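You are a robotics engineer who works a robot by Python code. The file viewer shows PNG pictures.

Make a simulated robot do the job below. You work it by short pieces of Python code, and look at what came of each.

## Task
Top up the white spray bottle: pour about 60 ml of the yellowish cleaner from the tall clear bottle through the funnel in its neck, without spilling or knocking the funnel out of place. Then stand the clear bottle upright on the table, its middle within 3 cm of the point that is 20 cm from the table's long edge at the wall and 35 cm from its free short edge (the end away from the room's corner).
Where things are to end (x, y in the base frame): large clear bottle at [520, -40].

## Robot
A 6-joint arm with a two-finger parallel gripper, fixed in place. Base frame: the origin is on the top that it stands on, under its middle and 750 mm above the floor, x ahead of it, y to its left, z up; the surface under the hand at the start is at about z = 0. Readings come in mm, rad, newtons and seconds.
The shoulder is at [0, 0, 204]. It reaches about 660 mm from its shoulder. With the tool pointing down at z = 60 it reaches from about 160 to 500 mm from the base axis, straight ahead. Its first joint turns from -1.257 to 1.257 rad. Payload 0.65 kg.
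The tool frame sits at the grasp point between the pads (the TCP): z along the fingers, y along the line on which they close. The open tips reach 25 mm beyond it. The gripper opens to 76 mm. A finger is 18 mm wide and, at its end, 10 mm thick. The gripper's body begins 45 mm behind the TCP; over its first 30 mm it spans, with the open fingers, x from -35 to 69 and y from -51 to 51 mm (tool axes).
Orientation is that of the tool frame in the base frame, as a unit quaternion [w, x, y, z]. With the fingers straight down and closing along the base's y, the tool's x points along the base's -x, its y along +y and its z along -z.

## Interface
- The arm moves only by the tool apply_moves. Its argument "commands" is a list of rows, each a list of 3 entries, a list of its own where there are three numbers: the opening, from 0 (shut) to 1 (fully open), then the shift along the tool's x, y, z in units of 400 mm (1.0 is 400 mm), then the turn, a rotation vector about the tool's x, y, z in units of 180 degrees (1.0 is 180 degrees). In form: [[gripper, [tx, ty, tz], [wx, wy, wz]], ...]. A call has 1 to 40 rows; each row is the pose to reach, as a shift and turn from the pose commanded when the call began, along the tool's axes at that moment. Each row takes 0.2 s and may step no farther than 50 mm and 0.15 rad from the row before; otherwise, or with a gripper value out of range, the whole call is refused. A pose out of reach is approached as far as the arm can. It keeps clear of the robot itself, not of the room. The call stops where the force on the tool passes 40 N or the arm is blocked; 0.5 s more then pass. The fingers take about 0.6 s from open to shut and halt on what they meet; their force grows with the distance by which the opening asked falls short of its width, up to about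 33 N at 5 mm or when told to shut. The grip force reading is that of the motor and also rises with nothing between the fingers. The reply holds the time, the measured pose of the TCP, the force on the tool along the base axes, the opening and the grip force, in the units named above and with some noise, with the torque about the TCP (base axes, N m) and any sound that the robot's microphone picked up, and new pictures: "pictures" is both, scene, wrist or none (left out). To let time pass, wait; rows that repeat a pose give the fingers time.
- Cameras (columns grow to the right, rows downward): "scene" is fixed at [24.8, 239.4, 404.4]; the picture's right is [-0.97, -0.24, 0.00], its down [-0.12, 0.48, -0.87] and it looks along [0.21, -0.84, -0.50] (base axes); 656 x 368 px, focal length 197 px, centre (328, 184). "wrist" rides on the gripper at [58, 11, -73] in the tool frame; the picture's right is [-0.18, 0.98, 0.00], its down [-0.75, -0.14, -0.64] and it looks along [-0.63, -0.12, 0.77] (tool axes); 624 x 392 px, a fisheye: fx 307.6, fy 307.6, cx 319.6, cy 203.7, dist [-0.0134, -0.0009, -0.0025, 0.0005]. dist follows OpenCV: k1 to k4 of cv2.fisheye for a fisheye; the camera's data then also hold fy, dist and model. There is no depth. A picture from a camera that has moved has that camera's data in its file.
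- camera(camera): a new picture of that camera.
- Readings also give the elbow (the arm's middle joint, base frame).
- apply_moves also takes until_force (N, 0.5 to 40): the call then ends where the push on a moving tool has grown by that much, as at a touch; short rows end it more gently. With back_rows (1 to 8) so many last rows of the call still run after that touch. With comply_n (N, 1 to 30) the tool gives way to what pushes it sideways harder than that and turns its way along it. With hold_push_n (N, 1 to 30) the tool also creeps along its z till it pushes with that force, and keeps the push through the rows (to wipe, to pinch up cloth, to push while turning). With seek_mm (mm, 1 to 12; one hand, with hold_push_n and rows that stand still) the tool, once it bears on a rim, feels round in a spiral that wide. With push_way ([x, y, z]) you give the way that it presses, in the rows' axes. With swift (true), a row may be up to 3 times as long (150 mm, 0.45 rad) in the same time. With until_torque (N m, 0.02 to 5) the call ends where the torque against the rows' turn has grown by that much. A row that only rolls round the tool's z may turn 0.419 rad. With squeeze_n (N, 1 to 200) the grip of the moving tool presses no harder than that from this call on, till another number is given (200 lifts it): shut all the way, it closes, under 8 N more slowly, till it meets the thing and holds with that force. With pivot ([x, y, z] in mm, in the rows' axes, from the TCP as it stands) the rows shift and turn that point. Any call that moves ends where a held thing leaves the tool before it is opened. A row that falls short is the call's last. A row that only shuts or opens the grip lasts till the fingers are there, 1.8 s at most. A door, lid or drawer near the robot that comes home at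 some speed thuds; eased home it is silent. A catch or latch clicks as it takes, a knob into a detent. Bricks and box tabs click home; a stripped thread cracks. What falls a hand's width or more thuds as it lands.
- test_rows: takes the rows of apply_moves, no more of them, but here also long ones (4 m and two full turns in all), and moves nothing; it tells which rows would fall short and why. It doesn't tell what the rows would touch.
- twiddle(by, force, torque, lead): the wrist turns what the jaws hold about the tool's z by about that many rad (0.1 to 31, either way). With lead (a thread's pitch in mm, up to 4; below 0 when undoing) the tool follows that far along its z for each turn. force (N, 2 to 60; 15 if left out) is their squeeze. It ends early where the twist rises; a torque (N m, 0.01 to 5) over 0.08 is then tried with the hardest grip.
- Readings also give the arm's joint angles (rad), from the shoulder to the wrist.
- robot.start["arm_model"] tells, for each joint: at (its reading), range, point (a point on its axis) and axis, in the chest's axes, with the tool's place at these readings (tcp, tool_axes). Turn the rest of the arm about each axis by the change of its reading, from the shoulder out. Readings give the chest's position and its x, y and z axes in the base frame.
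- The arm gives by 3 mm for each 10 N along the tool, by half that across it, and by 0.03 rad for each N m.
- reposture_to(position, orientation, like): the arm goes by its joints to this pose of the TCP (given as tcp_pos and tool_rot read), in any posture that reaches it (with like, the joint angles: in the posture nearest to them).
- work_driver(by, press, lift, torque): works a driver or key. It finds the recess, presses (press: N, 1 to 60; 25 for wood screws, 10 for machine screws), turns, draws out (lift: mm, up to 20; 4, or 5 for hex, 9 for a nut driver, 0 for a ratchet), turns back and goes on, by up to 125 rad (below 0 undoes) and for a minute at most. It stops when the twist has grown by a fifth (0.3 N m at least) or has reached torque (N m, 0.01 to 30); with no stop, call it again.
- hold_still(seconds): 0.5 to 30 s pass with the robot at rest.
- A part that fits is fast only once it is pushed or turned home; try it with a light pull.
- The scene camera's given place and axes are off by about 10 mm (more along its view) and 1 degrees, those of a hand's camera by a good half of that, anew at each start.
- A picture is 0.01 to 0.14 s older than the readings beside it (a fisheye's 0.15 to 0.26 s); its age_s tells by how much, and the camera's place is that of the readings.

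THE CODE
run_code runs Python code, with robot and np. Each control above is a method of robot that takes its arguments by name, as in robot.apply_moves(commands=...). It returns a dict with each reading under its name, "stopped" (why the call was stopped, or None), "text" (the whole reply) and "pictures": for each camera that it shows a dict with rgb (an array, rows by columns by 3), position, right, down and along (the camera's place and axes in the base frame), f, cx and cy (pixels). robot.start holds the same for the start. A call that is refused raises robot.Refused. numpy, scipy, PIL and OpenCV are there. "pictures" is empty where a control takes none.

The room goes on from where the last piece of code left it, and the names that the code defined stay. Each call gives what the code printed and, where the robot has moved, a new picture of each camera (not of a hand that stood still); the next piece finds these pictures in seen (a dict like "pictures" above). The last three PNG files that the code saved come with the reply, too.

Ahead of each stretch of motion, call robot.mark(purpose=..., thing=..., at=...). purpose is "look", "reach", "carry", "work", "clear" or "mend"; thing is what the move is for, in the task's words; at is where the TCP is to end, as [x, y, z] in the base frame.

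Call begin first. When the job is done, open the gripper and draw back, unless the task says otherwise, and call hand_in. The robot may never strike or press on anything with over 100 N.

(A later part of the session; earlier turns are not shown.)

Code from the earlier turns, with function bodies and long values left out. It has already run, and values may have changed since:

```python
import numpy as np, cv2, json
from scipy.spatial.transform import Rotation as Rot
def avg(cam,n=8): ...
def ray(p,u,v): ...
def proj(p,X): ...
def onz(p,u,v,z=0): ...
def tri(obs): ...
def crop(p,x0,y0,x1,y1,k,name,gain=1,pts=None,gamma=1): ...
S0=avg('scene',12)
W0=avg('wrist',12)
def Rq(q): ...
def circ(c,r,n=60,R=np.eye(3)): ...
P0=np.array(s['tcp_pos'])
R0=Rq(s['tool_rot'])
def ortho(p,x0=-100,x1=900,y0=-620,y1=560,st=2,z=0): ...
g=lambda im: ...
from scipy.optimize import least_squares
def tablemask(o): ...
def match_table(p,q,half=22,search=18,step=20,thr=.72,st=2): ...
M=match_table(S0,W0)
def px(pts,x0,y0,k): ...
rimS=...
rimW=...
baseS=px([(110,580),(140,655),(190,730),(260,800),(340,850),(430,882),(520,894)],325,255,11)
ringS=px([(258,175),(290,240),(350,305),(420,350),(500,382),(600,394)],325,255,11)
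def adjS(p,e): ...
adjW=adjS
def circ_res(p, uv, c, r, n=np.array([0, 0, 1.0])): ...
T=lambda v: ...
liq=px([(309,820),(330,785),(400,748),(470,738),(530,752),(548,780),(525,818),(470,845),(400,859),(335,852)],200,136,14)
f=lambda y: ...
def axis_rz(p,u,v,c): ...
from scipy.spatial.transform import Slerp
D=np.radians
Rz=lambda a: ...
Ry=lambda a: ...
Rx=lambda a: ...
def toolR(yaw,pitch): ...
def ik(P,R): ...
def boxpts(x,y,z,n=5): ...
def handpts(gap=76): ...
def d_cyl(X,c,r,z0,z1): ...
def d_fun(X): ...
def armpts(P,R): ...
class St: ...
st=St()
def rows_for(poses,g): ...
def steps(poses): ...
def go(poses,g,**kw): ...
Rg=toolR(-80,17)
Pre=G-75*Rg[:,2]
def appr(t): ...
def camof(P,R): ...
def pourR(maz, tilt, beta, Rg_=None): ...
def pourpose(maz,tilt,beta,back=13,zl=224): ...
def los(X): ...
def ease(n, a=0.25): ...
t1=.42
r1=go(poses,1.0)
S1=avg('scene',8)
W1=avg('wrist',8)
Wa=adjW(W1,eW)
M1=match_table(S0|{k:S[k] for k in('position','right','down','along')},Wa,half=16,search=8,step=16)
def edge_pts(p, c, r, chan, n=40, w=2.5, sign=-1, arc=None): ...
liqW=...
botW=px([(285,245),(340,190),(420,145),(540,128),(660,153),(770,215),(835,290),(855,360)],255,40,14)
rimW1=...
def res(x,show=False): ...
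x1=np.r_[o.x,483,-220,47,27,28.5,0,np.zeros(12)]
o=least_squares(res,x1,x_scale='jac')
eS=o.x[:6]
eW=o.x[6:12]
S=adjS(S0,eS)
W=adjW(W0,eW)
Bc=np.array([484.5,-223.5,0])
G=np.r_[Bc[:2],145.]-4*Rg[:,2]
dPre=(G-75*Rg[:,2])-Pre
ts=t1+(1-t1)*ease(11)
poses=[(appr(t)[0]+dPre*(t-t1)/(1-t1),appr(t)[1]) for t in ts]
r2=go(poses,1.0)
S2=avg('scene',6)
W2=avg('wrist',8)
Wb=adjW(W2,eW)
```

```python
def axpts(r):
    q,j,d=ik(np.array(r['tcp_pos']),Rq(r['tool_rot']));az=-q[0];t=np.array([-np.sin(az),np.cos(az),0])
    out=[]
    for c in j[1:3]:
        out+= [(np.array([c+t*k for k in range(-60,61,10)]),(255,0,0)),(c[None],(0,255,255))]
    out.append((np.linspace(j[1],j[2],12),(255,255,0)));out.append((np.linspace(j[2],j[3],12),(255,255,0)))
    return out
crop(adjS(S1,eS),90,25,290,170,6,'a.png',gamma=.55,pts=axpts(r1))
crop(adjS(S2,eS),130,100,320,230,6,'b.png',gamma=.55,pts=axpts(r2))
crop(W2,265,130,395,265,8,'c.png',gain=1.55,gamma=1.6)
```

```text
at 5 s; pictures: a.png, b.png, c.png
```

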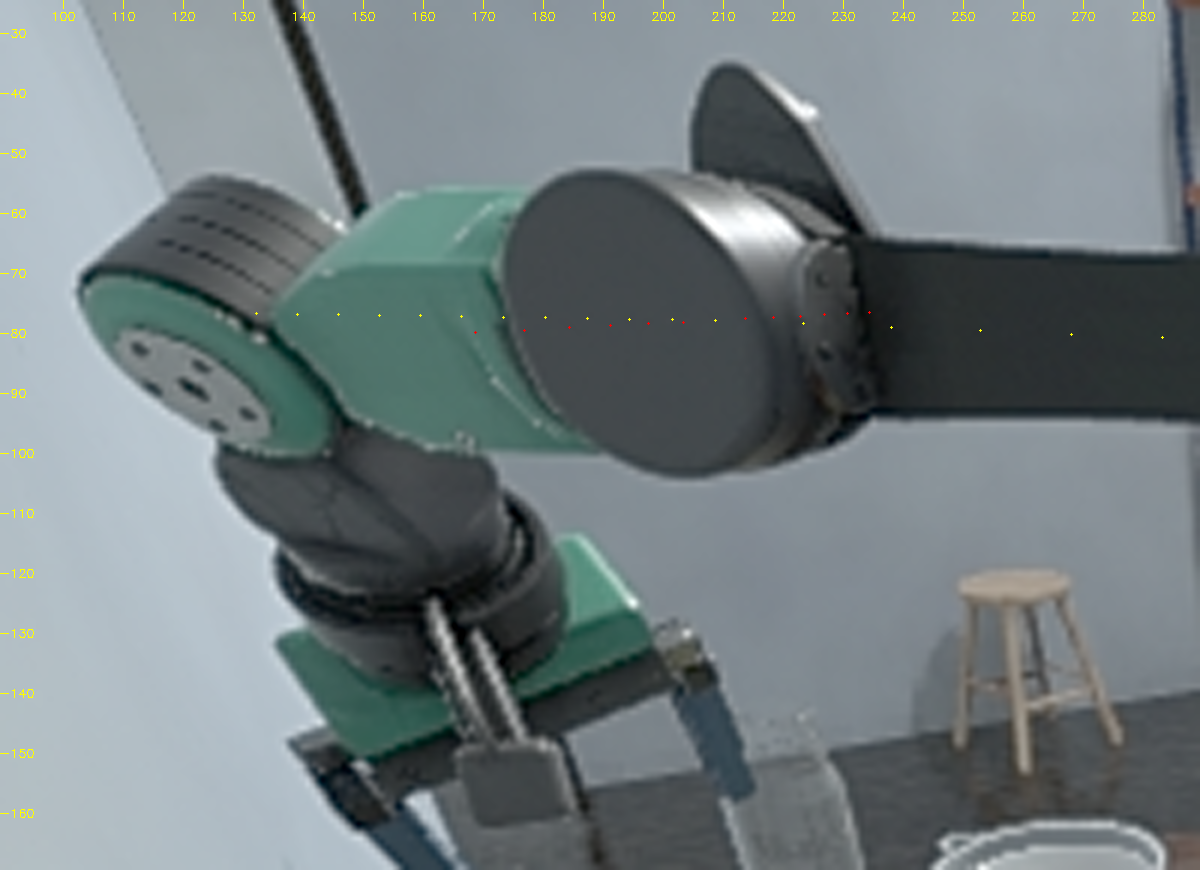

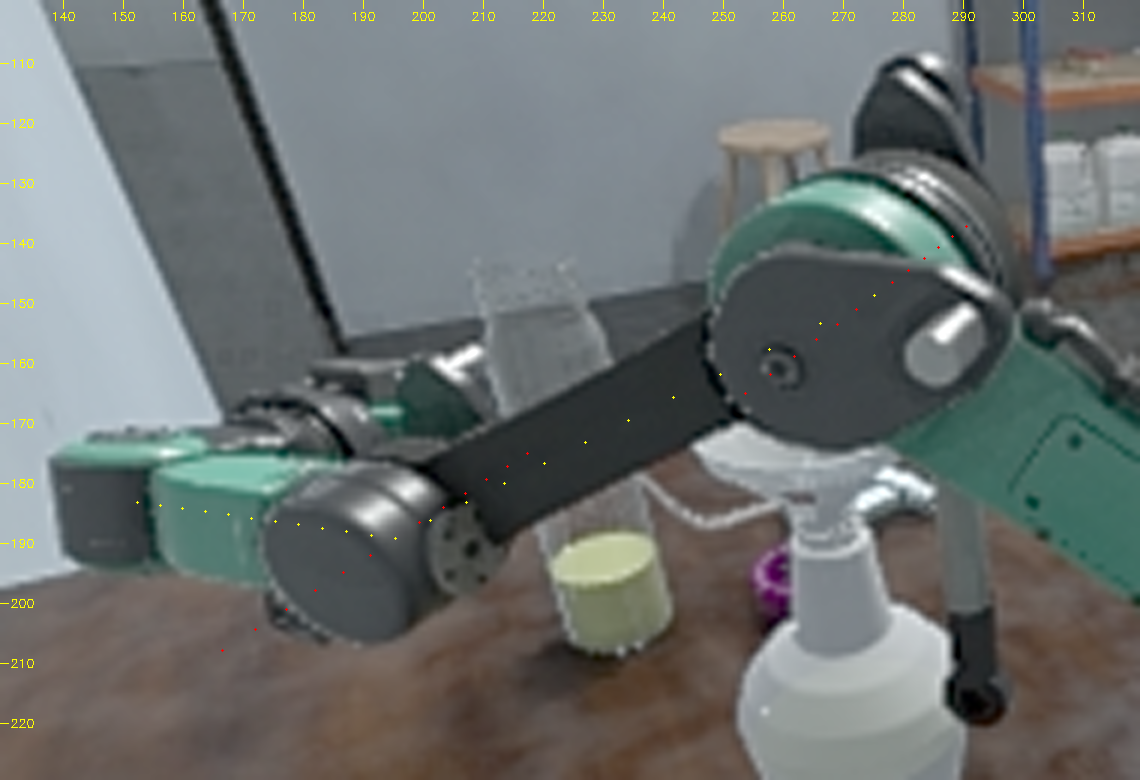

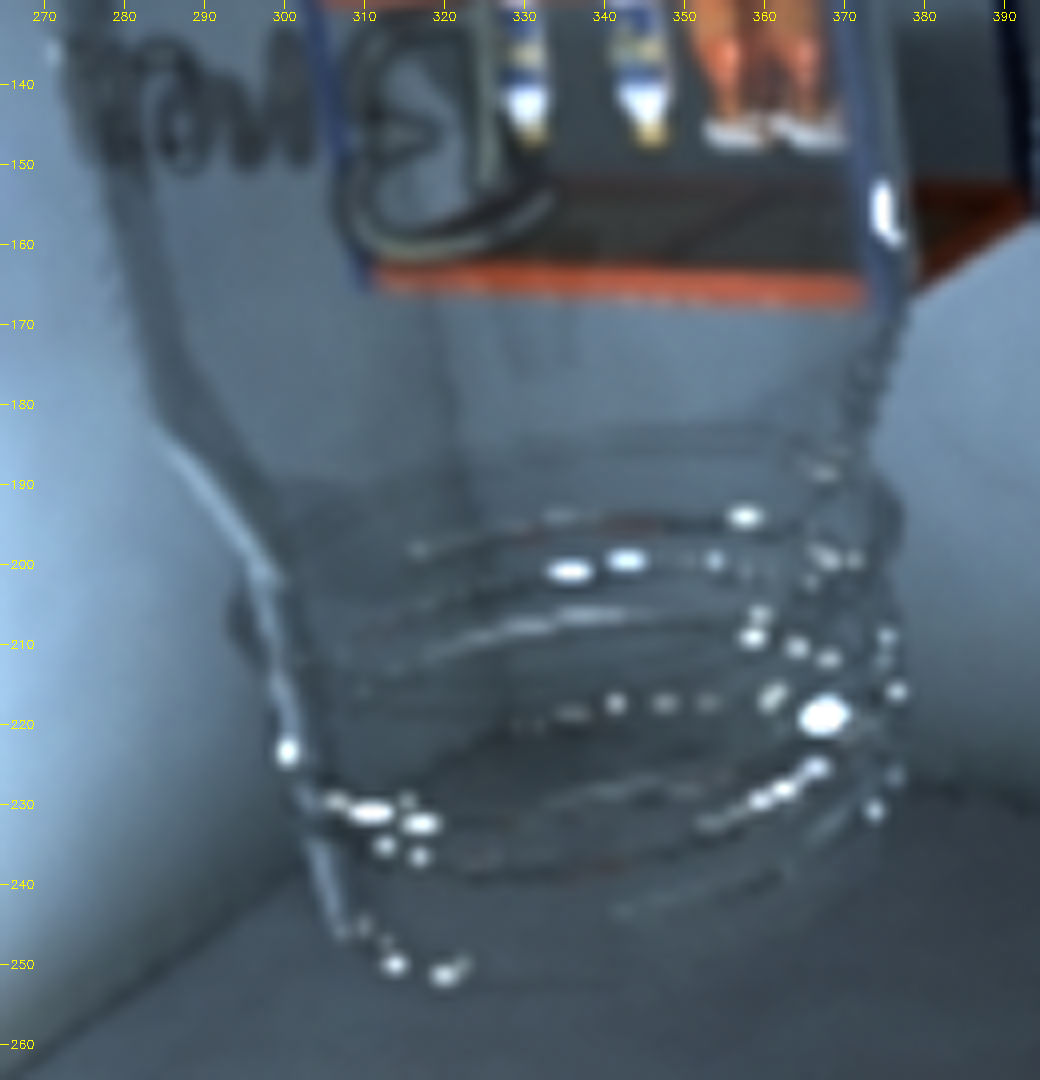

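```python
silW2=np.array([(247.8,6.2),(254.5,49.5),(262.8,92.8),(272,137),(277,157),(283.9,180.75),(378.9,165.75),(376.6,133.25),(354.5,6.2),(366.2,69.5)])
silW1=np.vstack([px([(243,340),(163,610),(112,790),(62,950),(843,450),(797,650),(745,900)],255,40,14),px([(275,20),(243,170),(910,20),(872,200),(853,310)],220,160,12)])
def sil_res(p,uv,c,r):
    out=[]
    for u,v in uv:
        d=ray(p,u,v);e=(c-p['position'])[:2];h=d[:2]/np.linalg.norm(d[:2])
        out.append((abs(h[0]*e[1]-h[1]*e[0])-r)*p['f']/(np.linalg.norm(e)/np.linalg.norm(d[:2])))
    return np.array(out)
res_old=res
def res2(x,show=False):
    a=res_old(x[:40],show)
    S=adjS(S0,x[:6]);W=adjS(adjW(W0,x[6:12]),x[28:34]);Wa=adjS(adjW(W1,x[6:12]),x[34:40]);Wb=adjS(adjW(W2,x[6:12]),x[40:46]);r={}
    r['pose']=x[40:46]/[.6,.6,.6,.003,.003,.003]
    c=np.r_[x[22:24],0]
    r['s2']=sil_res(Wb,silW2,c,x[46])/.7;r['s1']=sil_res(Wa,silW1,c,x[46])/.7
    r['tip']=np.r_[proj(S,x[47:50])[0]-(227.5,171),proj(Wa,x[47:50])[0]-(272,144),proj(Wb,x[47:50])[0]-(338,48.5)]/.8
    if show: print({k:float(np.sqrt(np.mean(v**2)).round(2)) for k,v in r.items()})
    return np.concatenate([a]+list(r.values()))
o3=least_squares(res2,np.r_[o.x,np.zeros(6),28.8,510,-264,107],x_scale='jac');res2(o3.x,True);print(o3.x)
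x=o3.x;Wb=adjS(adjW(W2,x[6:12]),x[40:46])
c=np.r_[x[22:24],0]
for uv in px([(155,420),(245,565),(228,625),(340,940),(915,300),(872,440),(903,510),(885,815)],265,130,8): print(uv.round(1),axis_rz(Wb,*uv,c).round(1))
Wn=adjW(W2,x[6:12]);ob=least_squares(lambda y:sil_res(Wn,silW2,np.r_[y,0],x[46]),c[:2]);print(ob.x,ob.fun)
print('lateral offset',(np.r_[ob.x,145]-np.array(r2['tcp_pos']))@Rq(r2['tool_rot']))
```

```text
{'prS': 0.68, 'prW': 0.89, 'pose': 1.42, 'z': 0.1, 'tab': 0.36, 'tab1': 0.45, 'fS': 0.91, 'fW': 1.08, 'rimS': 0.58, 'rimW': 0.92, 'rimW1': 0.7, 'base': 0.48, 'ring': 0.1, 'liqS': 0.59, 'liqW': 0.58, 'botW': 0.68}
{'pose': 0.5, 's2': 1.06, 's1': 0.51, 'tip': 0.19}
[  -8.559    0.066  -20.096   -0.003    0.018   -0.003   -3.631    3.422   -8.723    0.015   -0.002   -0.007  281.211 -137.763  200.344   45.723    0.002
   -0.003   74.014   47.978    8.077   96.492  481.417 -223.782   46.811   27.875   28.133    0.097   -0.291    0.672    0.445   -0.005   -0.005    0.005
   -0.473   -0.141   -1.058    0.005    0.002   -0.007    0.532   -0.16    -0.12     0.001    0.002    0.001   28.693  504.87  -262.232  108.771]
[283.9 182. ] [-28.  182.6]
[295.1 200.1] [-23.9 195.2]
[293.  207.6] [-26.1 199.4]
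[307. 247.] [-23.1 227.8]
[378.9 167. ] [ 28.  183.3]
[373.5 184.5] [ 23.6 193.7]
[377.4 193.2] [ 25.3 199.4]
[375.1 231.4] [ 21.4 225. ]
[ 480.451 -224.072] [-0.763  0.459  0.716  0.77   0.146 -1.402 -0.975  0.817  0.067  0.067]
lateral offset [ 1.332 -3.921 78.68 ]
at 5 s; pictures: none, as the robot has not moved
```

```python
eS=x[:6];eW=x[6:12];S=adjS(S0,eS);W=adjW(W0,eW)
Bc=np.array([480.8,-223.9,0]);Fc=np.array([281.2,-137,200.7])
G=np.r_[Bc[:2],145.]-4*Rg[:,2]
A=st.P.copy();C=G-45*Rg[:,2]
poses=[((1-t)**2*A+2*t*(1-t)*C+t*t*G,Rg) for t in ease(6,.3)]
print(steps(poses).max(0),round(d_fun(armpts(G,Rg))))
robot.mark(purpose="reach",thing="tall clear bottle",at=G.round().tolist())
r3=go(poses+[(G,Rg)],[1]*6+[0],squeeze_n=25,pictures='both')
S3=avg('scene',4);W3=avg('wrist',8)
crop(W3,0,0,624,392,2,'a.png',gamma=.8)
crop(S3,130,100,330,260,5,'b.png',gamma=.7)
```

```text
[17.476  0.   ] 53
clock: 7.3
tcp_pos: [481.6, -220.4, 145.8]
tool_rot: [0.456, 0.517, 0.615, -0.382]
force: [0.5, 0.1, -0.3]
moment: [-0.02, 0.04, -0.02]
finger_gap: 54.9
finger_force: 22.1
joint angles: [0.14, 1.138, 0.0, 2.059, -1.262, 1.271, 1.478]
elbow: [181.4, -26.6, 290.3]
joints allow a turn about the tool's z of: [1.396, -4.363]
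chest position: [0.4, -0.4, 202.9]
chest axes: [[1.0, 0.0, 0.0], [0.0, 1.0, 0.0], [0.0, 0.0, 1.0]]
stopped: None | err [ 1.5 -0.3 -0.4] [-0.02 -0.1  -0.03]
at 7 s; pictures: scene, wrist, a.png, b.png
```

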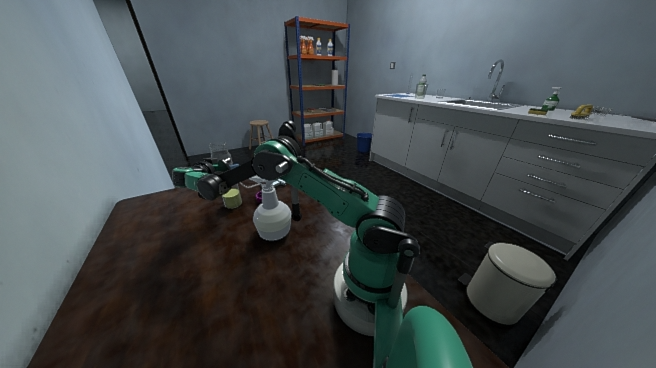

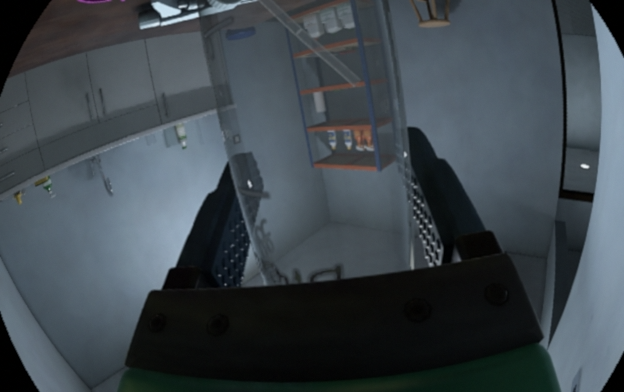

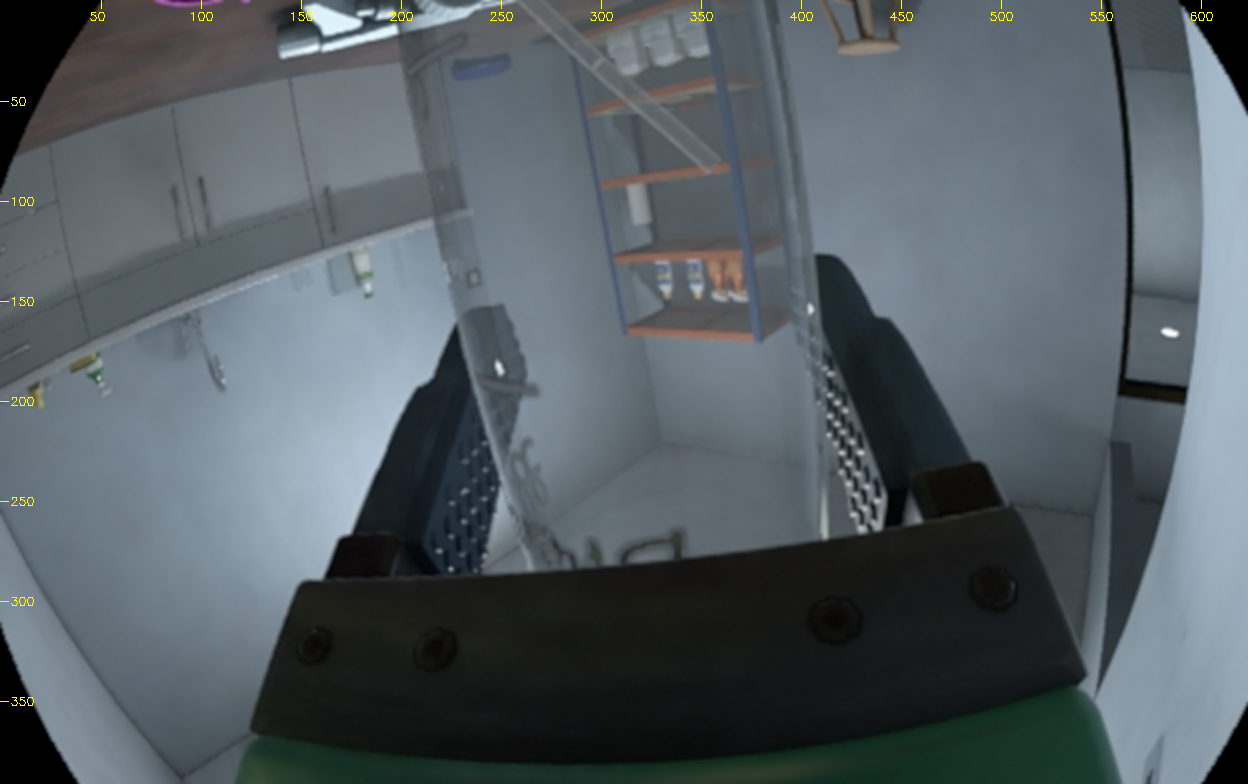

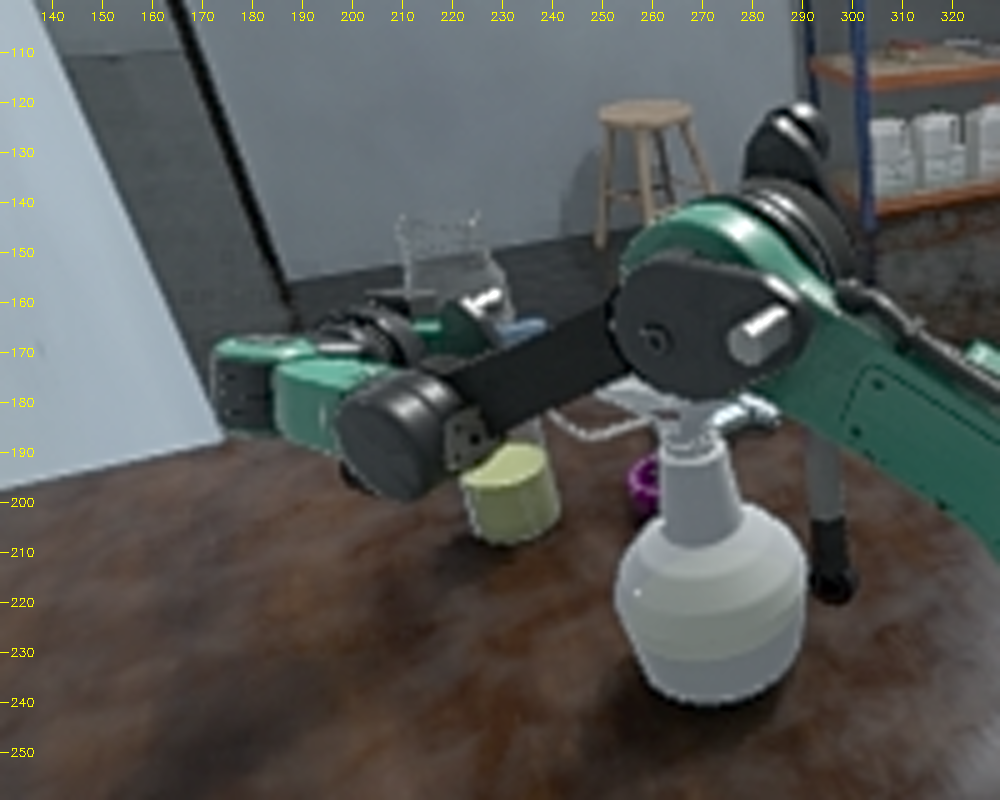

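```python
from scipy.ndimage import map_coordinates
P3=np.array(r3['tcp_pos']);R3=Rq(r3['tool_rot'])
Bt=R0.T@np.array([W['right'],W['down'],W['along']]).T;pt=R0.T@(W['position']-P0)
WT=dict(W);WT['position']=pt;WT['right'],WT['down'],WT['along']=Bt.T   # wrist camera in the tool frame
def sil_line(p,c,a,r,ss,side):
    e=p['position']-c;e=e-(e@a)*a;d=np.linalg.norm(e);e/=d;t=np.cross(a,e)
    n=e*r/d+side*t*np.sqrt(1-(r/d)**2);return c+r*n+np.outer(ss,a)
aT=R3.T@np.array([0,0,1.]);cT=R3.T@(np.r_[Bc[:2],145.]-P3);print(aT,cT)
ss=np.arange(-50,35,4.)
WT['rgb']=W3['rgb']
crop(WT,180,0,440,295,4,'a.png',gain=1.5,gamma=1.1,pts=[(np.vstack([sil_line(WT,cT,aT,28.7,ss,k) for k in(-1,1)]),(255,0,0))])
ri,rn,zb=27.5,21.8,2.0
prof_s=np.array([zb,182,195,224.]);prof_r=np.array([ri,ri,rn,rn])
sg=np.linspace(zb,224,800);rg=np.interp(sg,prof_s,prof_r)
def vol(th,lev):
    # th: tilt in degrees; lev: height of the surface over the bottle's base centre
    t=D(th);u=np.clip((lev-sg*np.cos(t))/np.sin(t)/rg,-1,1)
    return np.trapezoid(rg**2*(np.arccos(-u)+u*np.sqrt(1-u*u)),sg)/1000
def liplev(th): return 224*np.cos(D(th))-rn*np.sin(D(th))
V0=np.pi*ri**2*(46.8-zb)/1000;print('V0',V0)
for th in(75,78,80,82,83,84,85,86,87,88,88.5,89,90): print(th,round(vol(th,liplev(th)),1),round(vol(th,liplev(th)+1),1),round(vol(th,liplev(th)+2),1))
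```

```text
[-0.956  0.002 -0.292] [-0.203 -1.395  3.398]
V0 106.4371591036222
75 325.0 333.0 340.9
78 275.0 285.0 294.9
80 232.0 242.5 253.2
82 186.4 197.0 207.8
83 163.4 173.9 184.7
84 140.7 151.0 161.6
85 118.5 128.5 138.8
86 96.9 106.6 116.6
87 76.4 85.6 95.1
88 57.1 65.7 74.7
88.5 48.1 56.3 65.0
89 39.5 47.3 55.7
90 24.1 30.9 38.4
at 7 s; pictures: a.png
```

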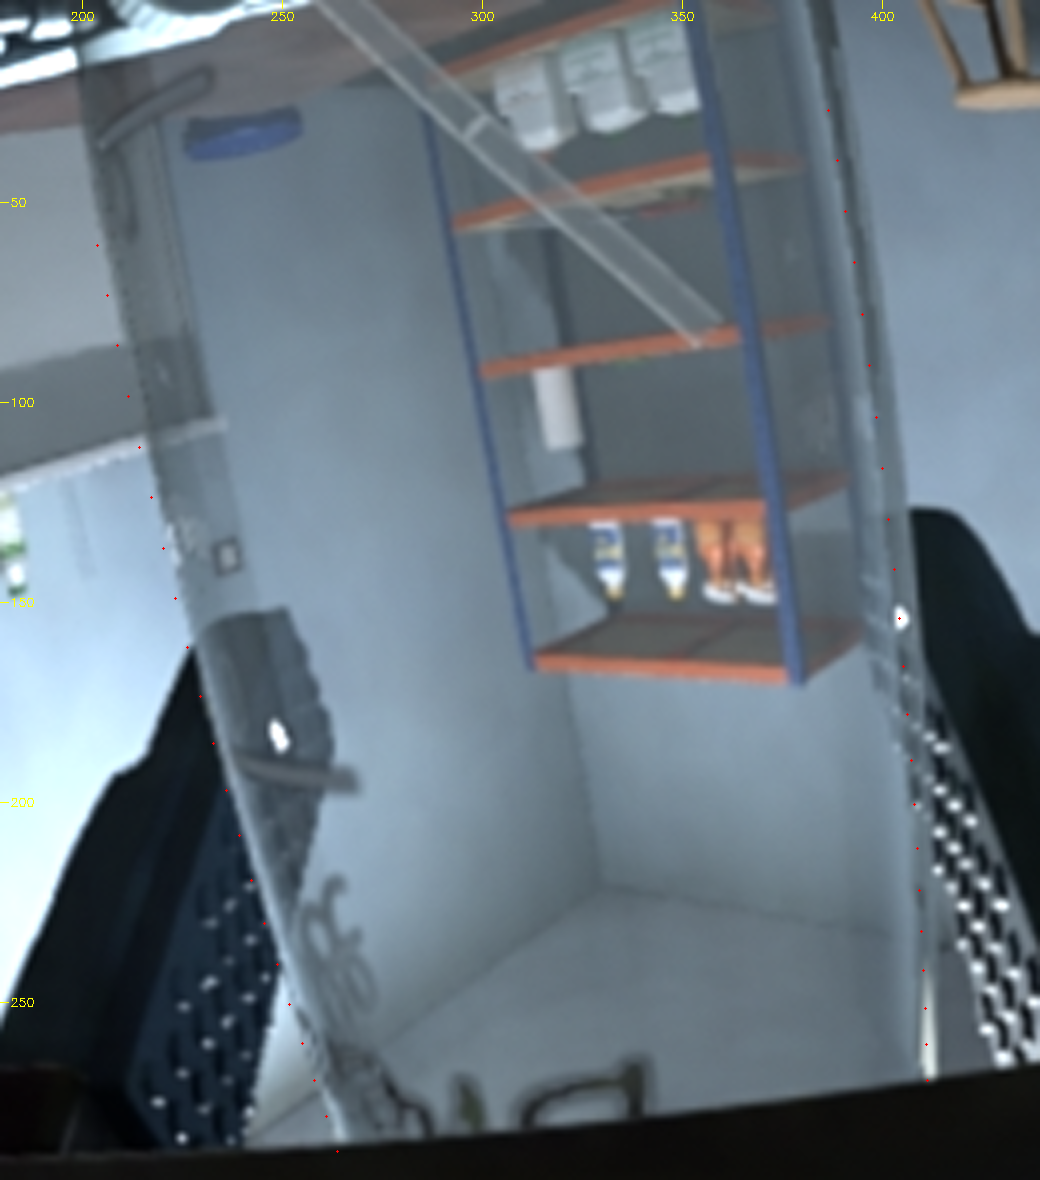

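```python
aT=np.array([-np.cos(D(17)),0,-np.sin(D(17))]);cT=np.array([-.2,0,3.4]);baseT=cT-145*aT;mouthT=baseT+224*aT
e1=np.array([0,1.,0]);e2=np.cross(aT,e1)
RbT=np.array([e1,e2,aT]).T
botT=np.vstack([circ(baseT+s_*aT,np.interp(s_,[0,183,195,197,201,203,224],[28.8,28.8,23.5,26,26,24.5,23.5]),24,RbT) for s_ in np.r_[np.arange(0,180,10),np.arange(180,225,2)]])
MAZ,BETA=-150,41
Pp,Rp=pourpose(MAZ,80,BETA,back=15,zl=226)
Pa,Ra=st.P.copy(),st.R.copy();sl2=Slerp([0,1],Rot.from_matrix([Ra,Rp]))
sm=lambda t:t*t*(3-2*t)
def carry(t):
    c1=Pa+[-4,14,62];c2=Pp+[42,8,6]
    P=(1-t)**3*Pa+3*t*(1-t)**2*c1+3*t*t*(1-t)*c2+t**3*Pp
    u=np.clip((t-.06)/.94,0,1);u=u*u/(u+.18)*1.18
    return P,sl2(min(u,1)).as_matrix()
tube=np.linspace([461,-281,39],[505,-262,109],10)
def report(P,R):
    q,j,d=ik(P,R);H=handpts(57)@R.T+P;B=botT@R.T+P
    print(P.round(),q.round(2),'tilt',round(np.degrees(np.arccos(min(1,(R@aT)[2]))),1),'| bottle-fun',round(d_fun(B)),'low',round(B[:,2].min()),'tube',round(np.linalg.norm(B[:,None]-tube,axis=2).min()),'hand-fun',round(d_fun(H)),'arm-fun',round(d_fun(armpts(P,R))),'wall',round(535-max((np.vstack([B,H])[:,:2].sum(1)).max(),j[3][:2].sum()+60)/2**.5))
tt=np.linspace(0,1,2001);v=np.minimum(1,np.minimum(tt/.15,(1-tt)/.45)+.04);cc=np.cumsum(v);cc=(cc-cc[0])/(cc[-1]-cc[0])
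N=24;poses=[carry(t) for t in np.interp(np.arange(1,N+1)/N,tt,cc)]
for P,R in poses: report(P,R)
print(steps(poses).T.round(2))
print(robot.test_rows(commands=rows_for(poses+[pourpose(MAZ,91,BETA,back=14,zl=222)],0))['text'])
report(*pourpose(MAZ,90,BETA,back=14,zl=222))
```

```text
[ 480. -220.  148.] [ 0.14  1.12  2.06 -1.26  1.27  1.48] tilt 0.0 | bottle-fun 135 low 2 tube 17 hand-fun 78 arm-fun 54 wall 209
[ 479. -218.  153.] [ 0.14  1.1   2.05 -1.26  1.27  1.48] tilt 0.0 | bottle-fun 134 low 7 tube 19 hand-fun 78 arm-fun 56 wall 209
[ 478. -215.  160.] [ 0.13  1.07  2.04 -1.26  1.28  1.48] tilt 0.2 | bottle-fun 132 low 14 tube 22 hand-fun 78 arm-fun 60 wall 207
[ 475. -209.  170.] [ 0.12  1.02  2.02 -1.24  1.29  1.51] tilt 2.3 | bottle-fun 128 low 23 tube 30 hand-fun 80 arm-fun 67 wall 205
[ 471. -201.  179.] [ 0.11  0.96  2.   -1.21  1.3   1.56] tilt 5.9 | bottle-fun 124 low 31 tube 39 hand-fun 78 arm-fun 76 wall 202
[ 466. -192.  187.] [ 0.09  0.89  1.98 -1.17  1.31  1.62] tilt 10.2 | bottle-fun 116 low 39 tube 51 hand-fun 73 arm-fun 85 wall 200
[ 460. -182.  195.] [ 0.08  0.82  1.96 -1.13  1.31  1.69] tilt 14.9 | bottle-fun 107 low 47 tube 66 hand-fun 69 arm-fun 95 wall 199
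[ 454. -171.  203.] [ 0.06  0.75  1.94 -1.09  1.32  1.77] tilt 19.8 | bottle-fun 98 low 55 tube 81 hand-fun 65 arm-fun 106 wall 198
[ 446. -160.  209.] [ 0.05  0.67  1.93 -1.04  1.32  1.84] tilt 25.0 | bottle-fun 88 low 64 tube 98 hand-fun 59 arm-fun 117 wall 199
[ 439. -149.  215.] [ 0.03  0.6   1.91 -1.    1.31  1.92] tilt 30.3 | bottle-fun 79 low 74 tube 115 hand-fun 54 arm-fun 128 wall 200
[ 431. -138.  221.] [ 0.02  0.52  1.9  -0.96  1.3   2.  ] tilt 35.6 | bottle-fun 69 low 84 tube 131 hand-fun 50 arm-fun 138 wall 199
[ 422. -127.  225.] [-0.    0.44  1.89 -0.92  1.29  2.08] tilt 41.1 | bottle-fun 60 low 95 tube 148 hand-fun 48 arm-fun 148 wall 198
[ 413. -117.  229.] [-0.01  0.37  1.88 -0.88  1.27  2.17] tilt 46.5 | bottle-fun 52 low 107 tube 163 hand-fun 46 arm-fun 157 wall 200
[ 405. -108.  232.] [-0.03  0.29  1.87 -0.85  1.25  2.25] tilt 52.0 | bottle-fun 45 low 119 tube 178 hand-fun 45 arm-fun 165 wall 196
[ 397. -100.  235.] [-0.03  0.22  1.86 -0.81  1.22  2.32] tilt 57.1 | bottle-fun 38 low 130 tube 189 hand-fun 42 arm-fun 170 wall 191
[390. -95. 236.] [-0.04  0.16  1.85 -0.79  1.19  2.39] tilt 61.7 | bottle-fun 33 low 140 tube 199 hand-fun 41 arm-fun 173 wall 188
[383. -91. 237.] [-0.04  0.11  1.85 -0.76  1.16  2.44] tilt 65.8 | bottle-fun 28 low 149 tube 206 hand-fun 40 arm-fun 175 wall 187
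[378. -89. 238.] [-0.03  0.06  1.85 -0.74  1.14  2.49] tilt 69.4 | bottle-fun 24 low 158 tube 211 hand-fun 40 arm-fun 176 wall 187
[374. -87. 238.] [-0.03  0.02  1.85 -0.72  1.11  2.53] tilt 72.4 | bottle-fun 21 low 165 tube 215 hand-fun 39 arm-fun 175 wall 188
[370. -86. 238.] [-0.03 -0.01  1.85 -0.71  1.08  2.56] tilt 75.0 | bottle-fun 18 low 170 tube 217 hand-fun 39 arm-fun 175 wall 189
[367. -86. 238.] [-0.02 -0.04  1.85 -0.7   1.07  2.58] tilt 77.0 | bottle-fun 16 low 175 tube 219 hand-fun 38 arm-fun 173 wall 190
[365. -86. 237.] [-0.01 -0.05  1.85 -0.69  1.05  2.59] tilt 78.5 | bottle-fun 14 low 178 tube 220 hand-fun 38 arm-fun 172 wall 191
[364. -87. 237.] [-0.01 -0.07  1.85 -0.68  1.04  2.6 ] tilt 79.5 | bottle-fun 12 low 180 tube 221 hand-fun 38 arm-fun 172 wall 192
[363. -87. 237.] [-0.01 -0.07  1.85 -0.68  1.03  2.61] tilt 80.0 | bottle-fun 12 low 181 tube 221 hand-fun 37 arm-fun 171 wall 193
[[ 1.99  5.07  8.32 11.5  12.58 13.35 14.03 14.55 14.88 14.99 14.86 14.49 13.88 12.97 11.09  9.11  7.36  5.87  4.64  3.63  2.79  2.04  1.33  0.64]
 [ 0.    0.    0.    0.04  0.06  0.08  0.08  0.09  0.09  0.09  0.1   0.1   0.1   0.1   0.09  0.08  0.07  0.06  0.06  0.05  0.04  0.03  0.02  0.01]]
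every row is in reach
[360. -89. 247.] [ 0.04 -0.18  1.82 -0.63  0.89  2.68] tilt 90.0 | bottle-fun 14 low 216 tube 230 hand-fun 39 arm-fun 169 wall 196
at 7 s; pictures: scene, wrist
```

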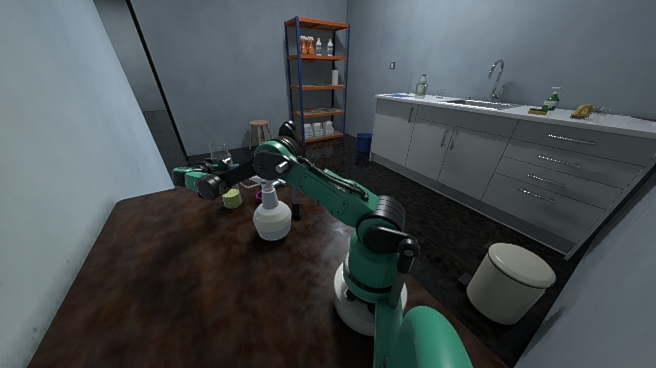

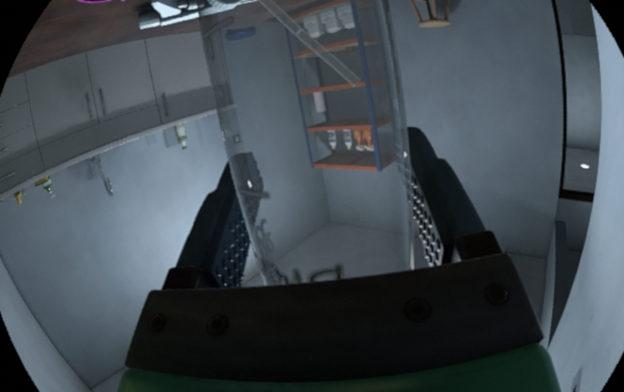

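```python
robot.mark(purpose="carry",thing="tall clear bottle",at=Pp.round().tolist())
r4=go(poses,0,squeeze_n=30)
S4=avg('scene',10);W4=avg('wrist',8)
def showpour(r,Sx,Wx):
    P=np.array(r['tcp_pos']);R=Rq(r['tool_rot'])
    pts=[(np.vstack([circ(baseT+s_*aT,rr,40,RbT) for s_,rr in((0,28.7),(183,28.7),(224,23.3))])@R.T+P,(255,0,0)),(circ(Fc,45.7),(0,255,255))]
    crop(adjS(Sx,eS),165,110,305,250,8,'a.png',gamma=.75,pts=pts)
    crop(adjS(Sx,eS),165,110,305,250,8,'b.png',gamma=.75)
    crop(Wx,150,0,470,300,3,'c.png',gamma=.85)
showpour(r4,S4,W4)
```

```text
clock: 12.4
tcp_pos: [363.7, -85.5, 237.5]
tool_rot: [0.374, 0.853, 0.329, 0.158]
force: [0.3, -0.1, -1.6]
moment: [-0.06, 0.09, 0.01]
finger_gap: 54.6
finger_force: 33.1
joint angles: [-0.009, -0.075, 0.0, 1.847, -0.677, 1.033, 2.606]
elbow: [-16.2, 0.4, 405.3]
joints allow a turn about the tool's z of: [0.349, -5.585]
chest position: [0.4, -0.4, 202.9]
chest axes: [[1.0, 0.0, 0.0], [0.0, 1.0, 0.0], [0.0, 0.0, 1.0]]
stopped: None | err [0.3 1.1 0.3] [0.13 0.08 0.03]
at 13 s; pictures: scene, wrist, a.png, b.png, c.png
```

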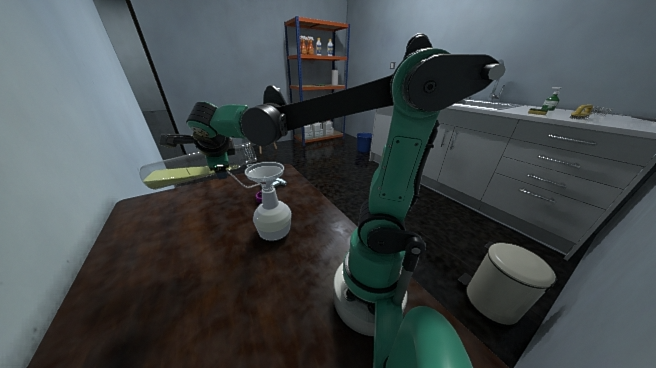

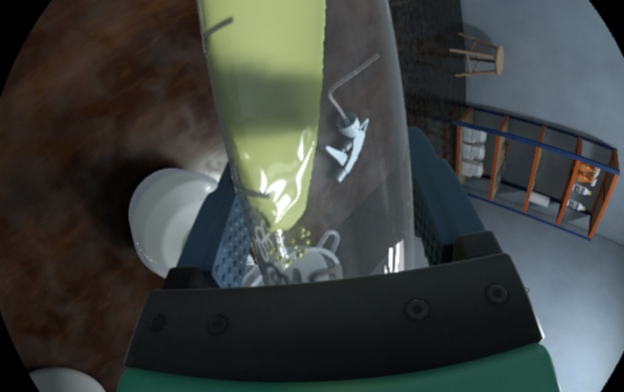

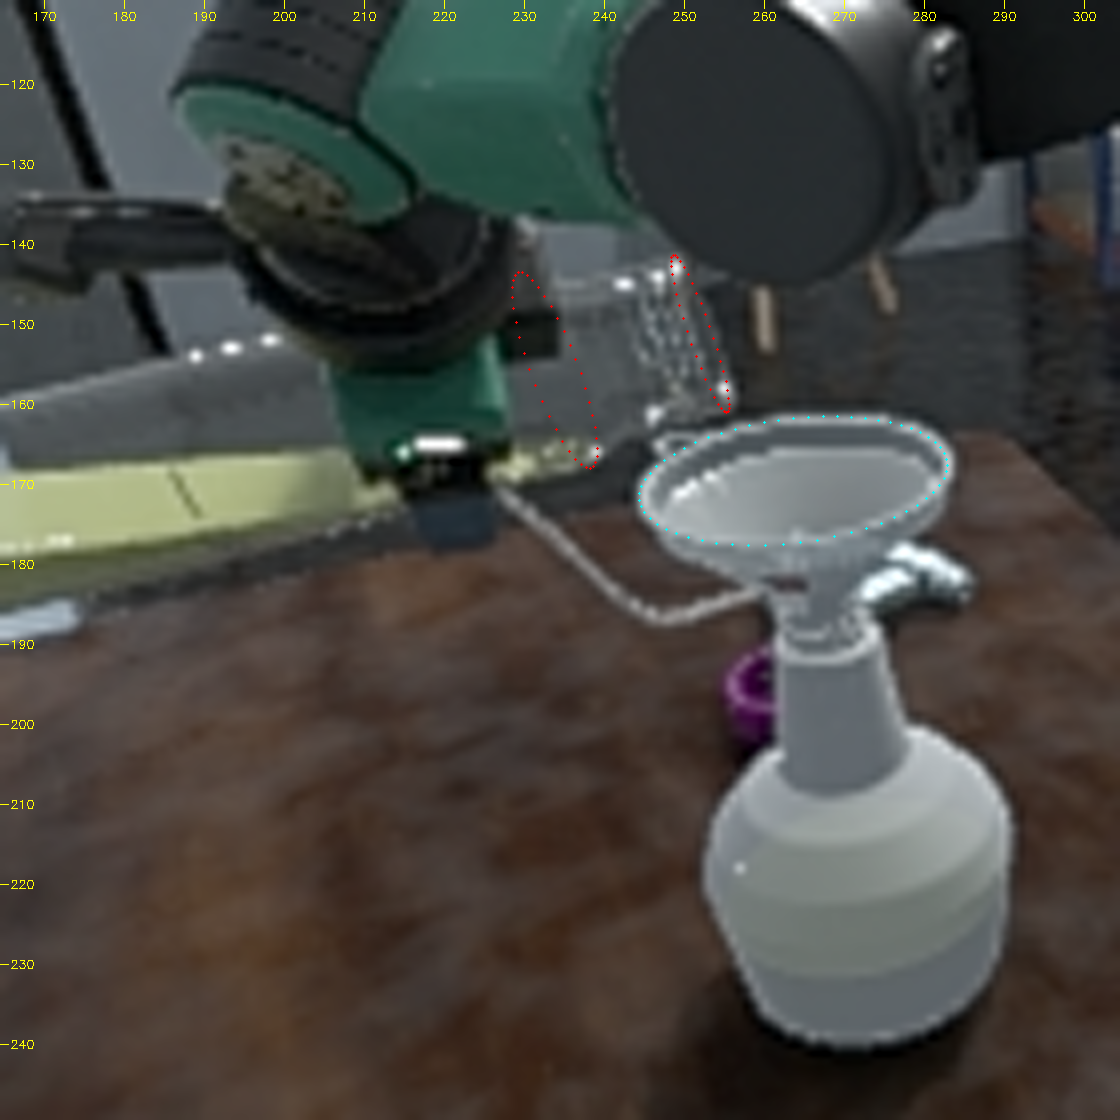

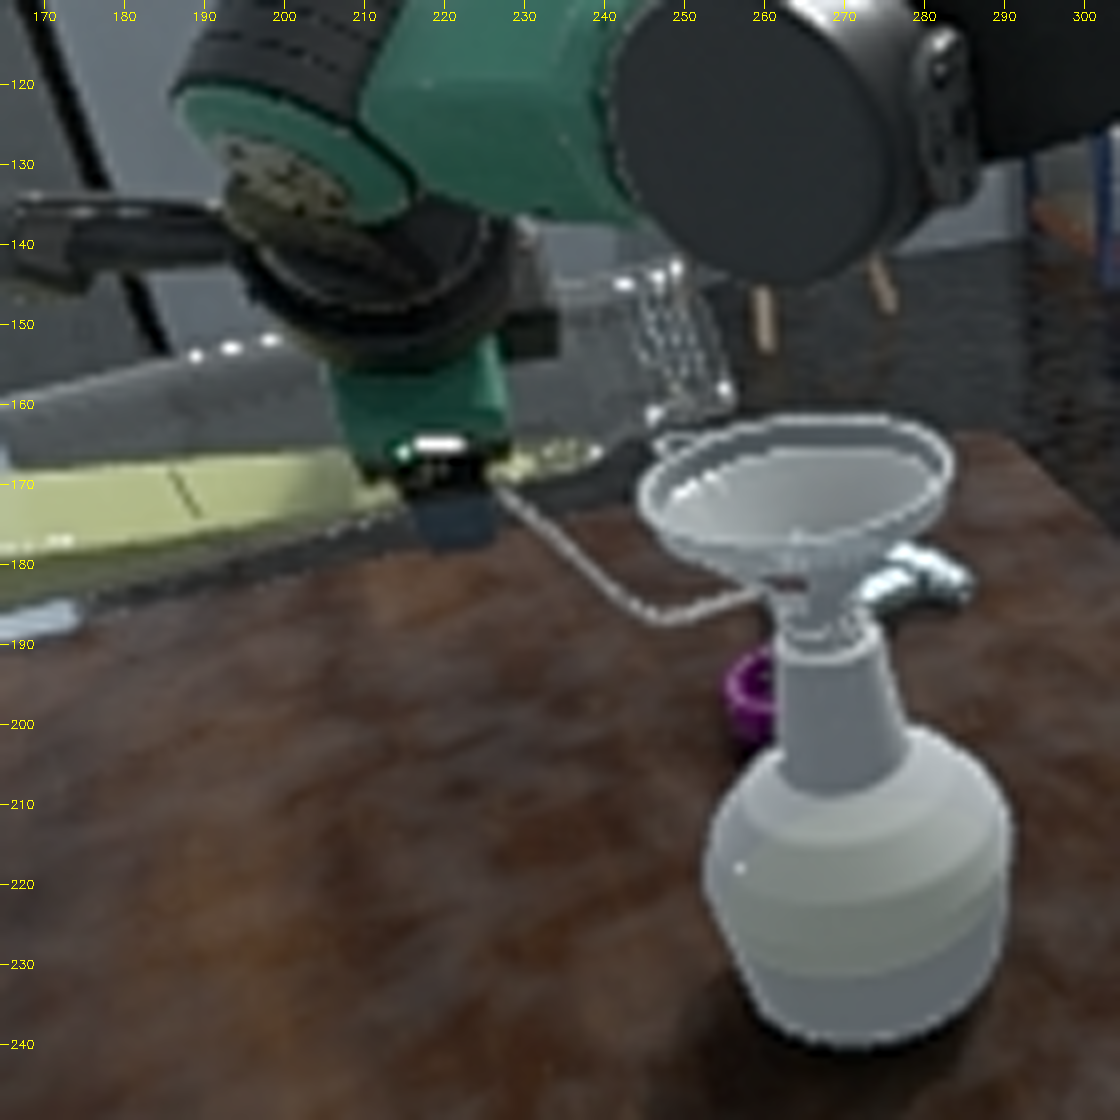

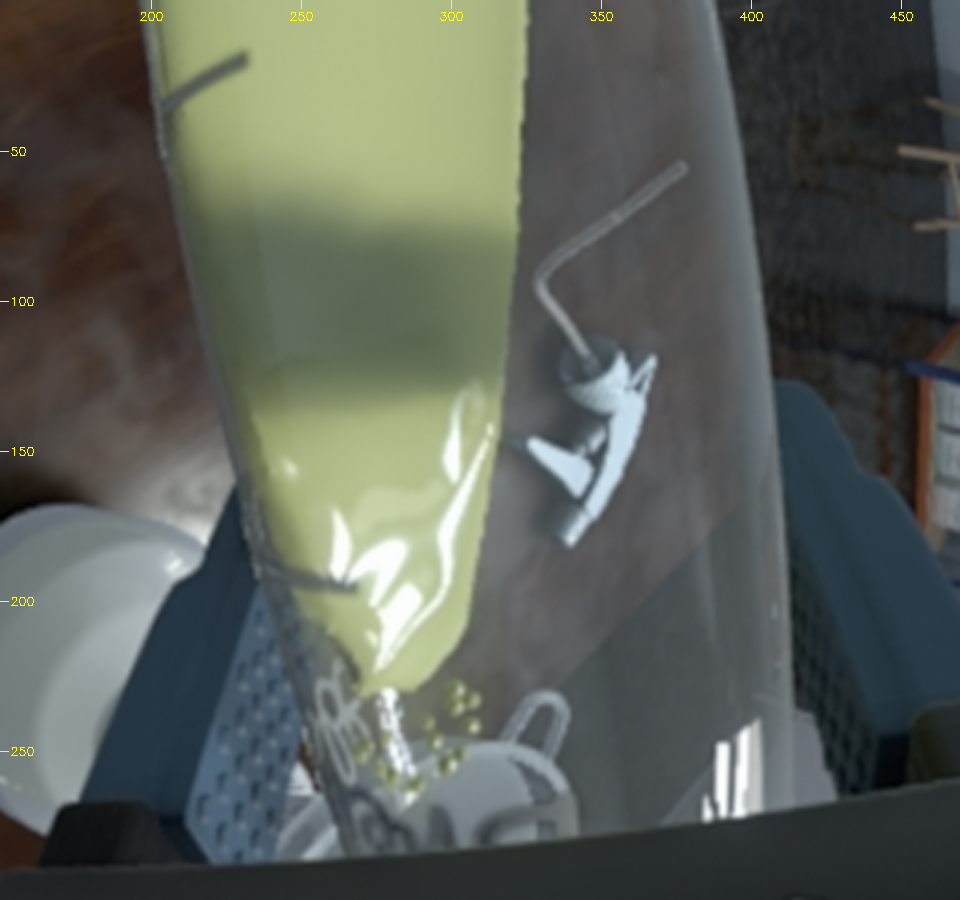

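```python
from scipy.optimize import brentq
robot.mark(purpose="work",thing="pour the cleaner through the funnel",at=Pp.round().tolist())
h0=robot.hold_still(seconds=3);print(h0['text'])
def tilt_of(r): return np.degrees(np.arccos((Rq(r['tool_rot'])@aT)[2]))
def edgeT(R,lev,side,ss):
    # liquid edge in the tool frame
    up=R.T@np.array([0,0,1.]);ct=up@aT;u=up-ct*aT;s_=np.linalg.norm(u);u/=s_;t=np.cross(aT,u)
    rr=np.interp(ss,prof_s,prof_r);hh=(lev-ss*ct)/s_;ok=abs(hh)<rr
    return (baseT+np.outer(ss,aT)+np.outer(hh,u)+side*np.outer(np.sqrt(np.maximum(rr*rr-hh*hh,0)),t))[ok]
W4=avg('wrist',4)
th=tilt_of(h0);R=Rq(h0['tool_rot']);P=np.array(h0['tcp_pos']);lev=brentq(lambda l:vol(th,l)-V0,-27,40);print(th,lev)
WT['rgb']=W4['rgb'];ss=np.arange(60,200,2.)
crop(WT,180,0,440,295,4,'a.png',pts=[(np.vstack([edgeT(R,lev,k,ss) for k in(-1,1)]),(255,0,0)),((circ(Fc,45.7,120)-P)@R,(0,255,255)),(np.vstack([sil_line(WT,cT,aT,28.7,np.arange(-60,35,4.),k) for k in(-1,1)]),(255,0,255))])
S4b=avg('scene',6)
pts=[(np.vstack([edgeT(R,lev,k,np.arange(2,200,3.)) for k in(-1,1)])@R.T+P,(255,0,0))]
crop(adjS(S4b,eS),130,135,265,200,9,'b.png',gamma=.8,pts=pts)
```

```text
clock: 16.2
tcp_pos: [363.7, -85.6, 237.5]
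tool_rot: [0.374, 0.852, 0.33, 0.157]
force: [0.6, -0.3, -2.5]
mean force: [-0.15, 0.06, -1.36]
moment: [-0.06, 0.11, 0.02]
finger_gap: 54.6
finger_force: 32.2
joint angles: [-0.009, -0.075, 0.0, 1.847, -0.677, 1.035, 2.606]
elbow: [-16.2, 0.4, 405.3]
chest position: [0.4, -0.4, 202.9]
chest axes: [[1.0, 0.0, 0.0], [0.0, 1.0, 0.0], [0.0, 0.0, 1.0]]
79.84539690044593 4.295926261021908
at 16 s; pictures: scene, wrist, a.png, b.png
```

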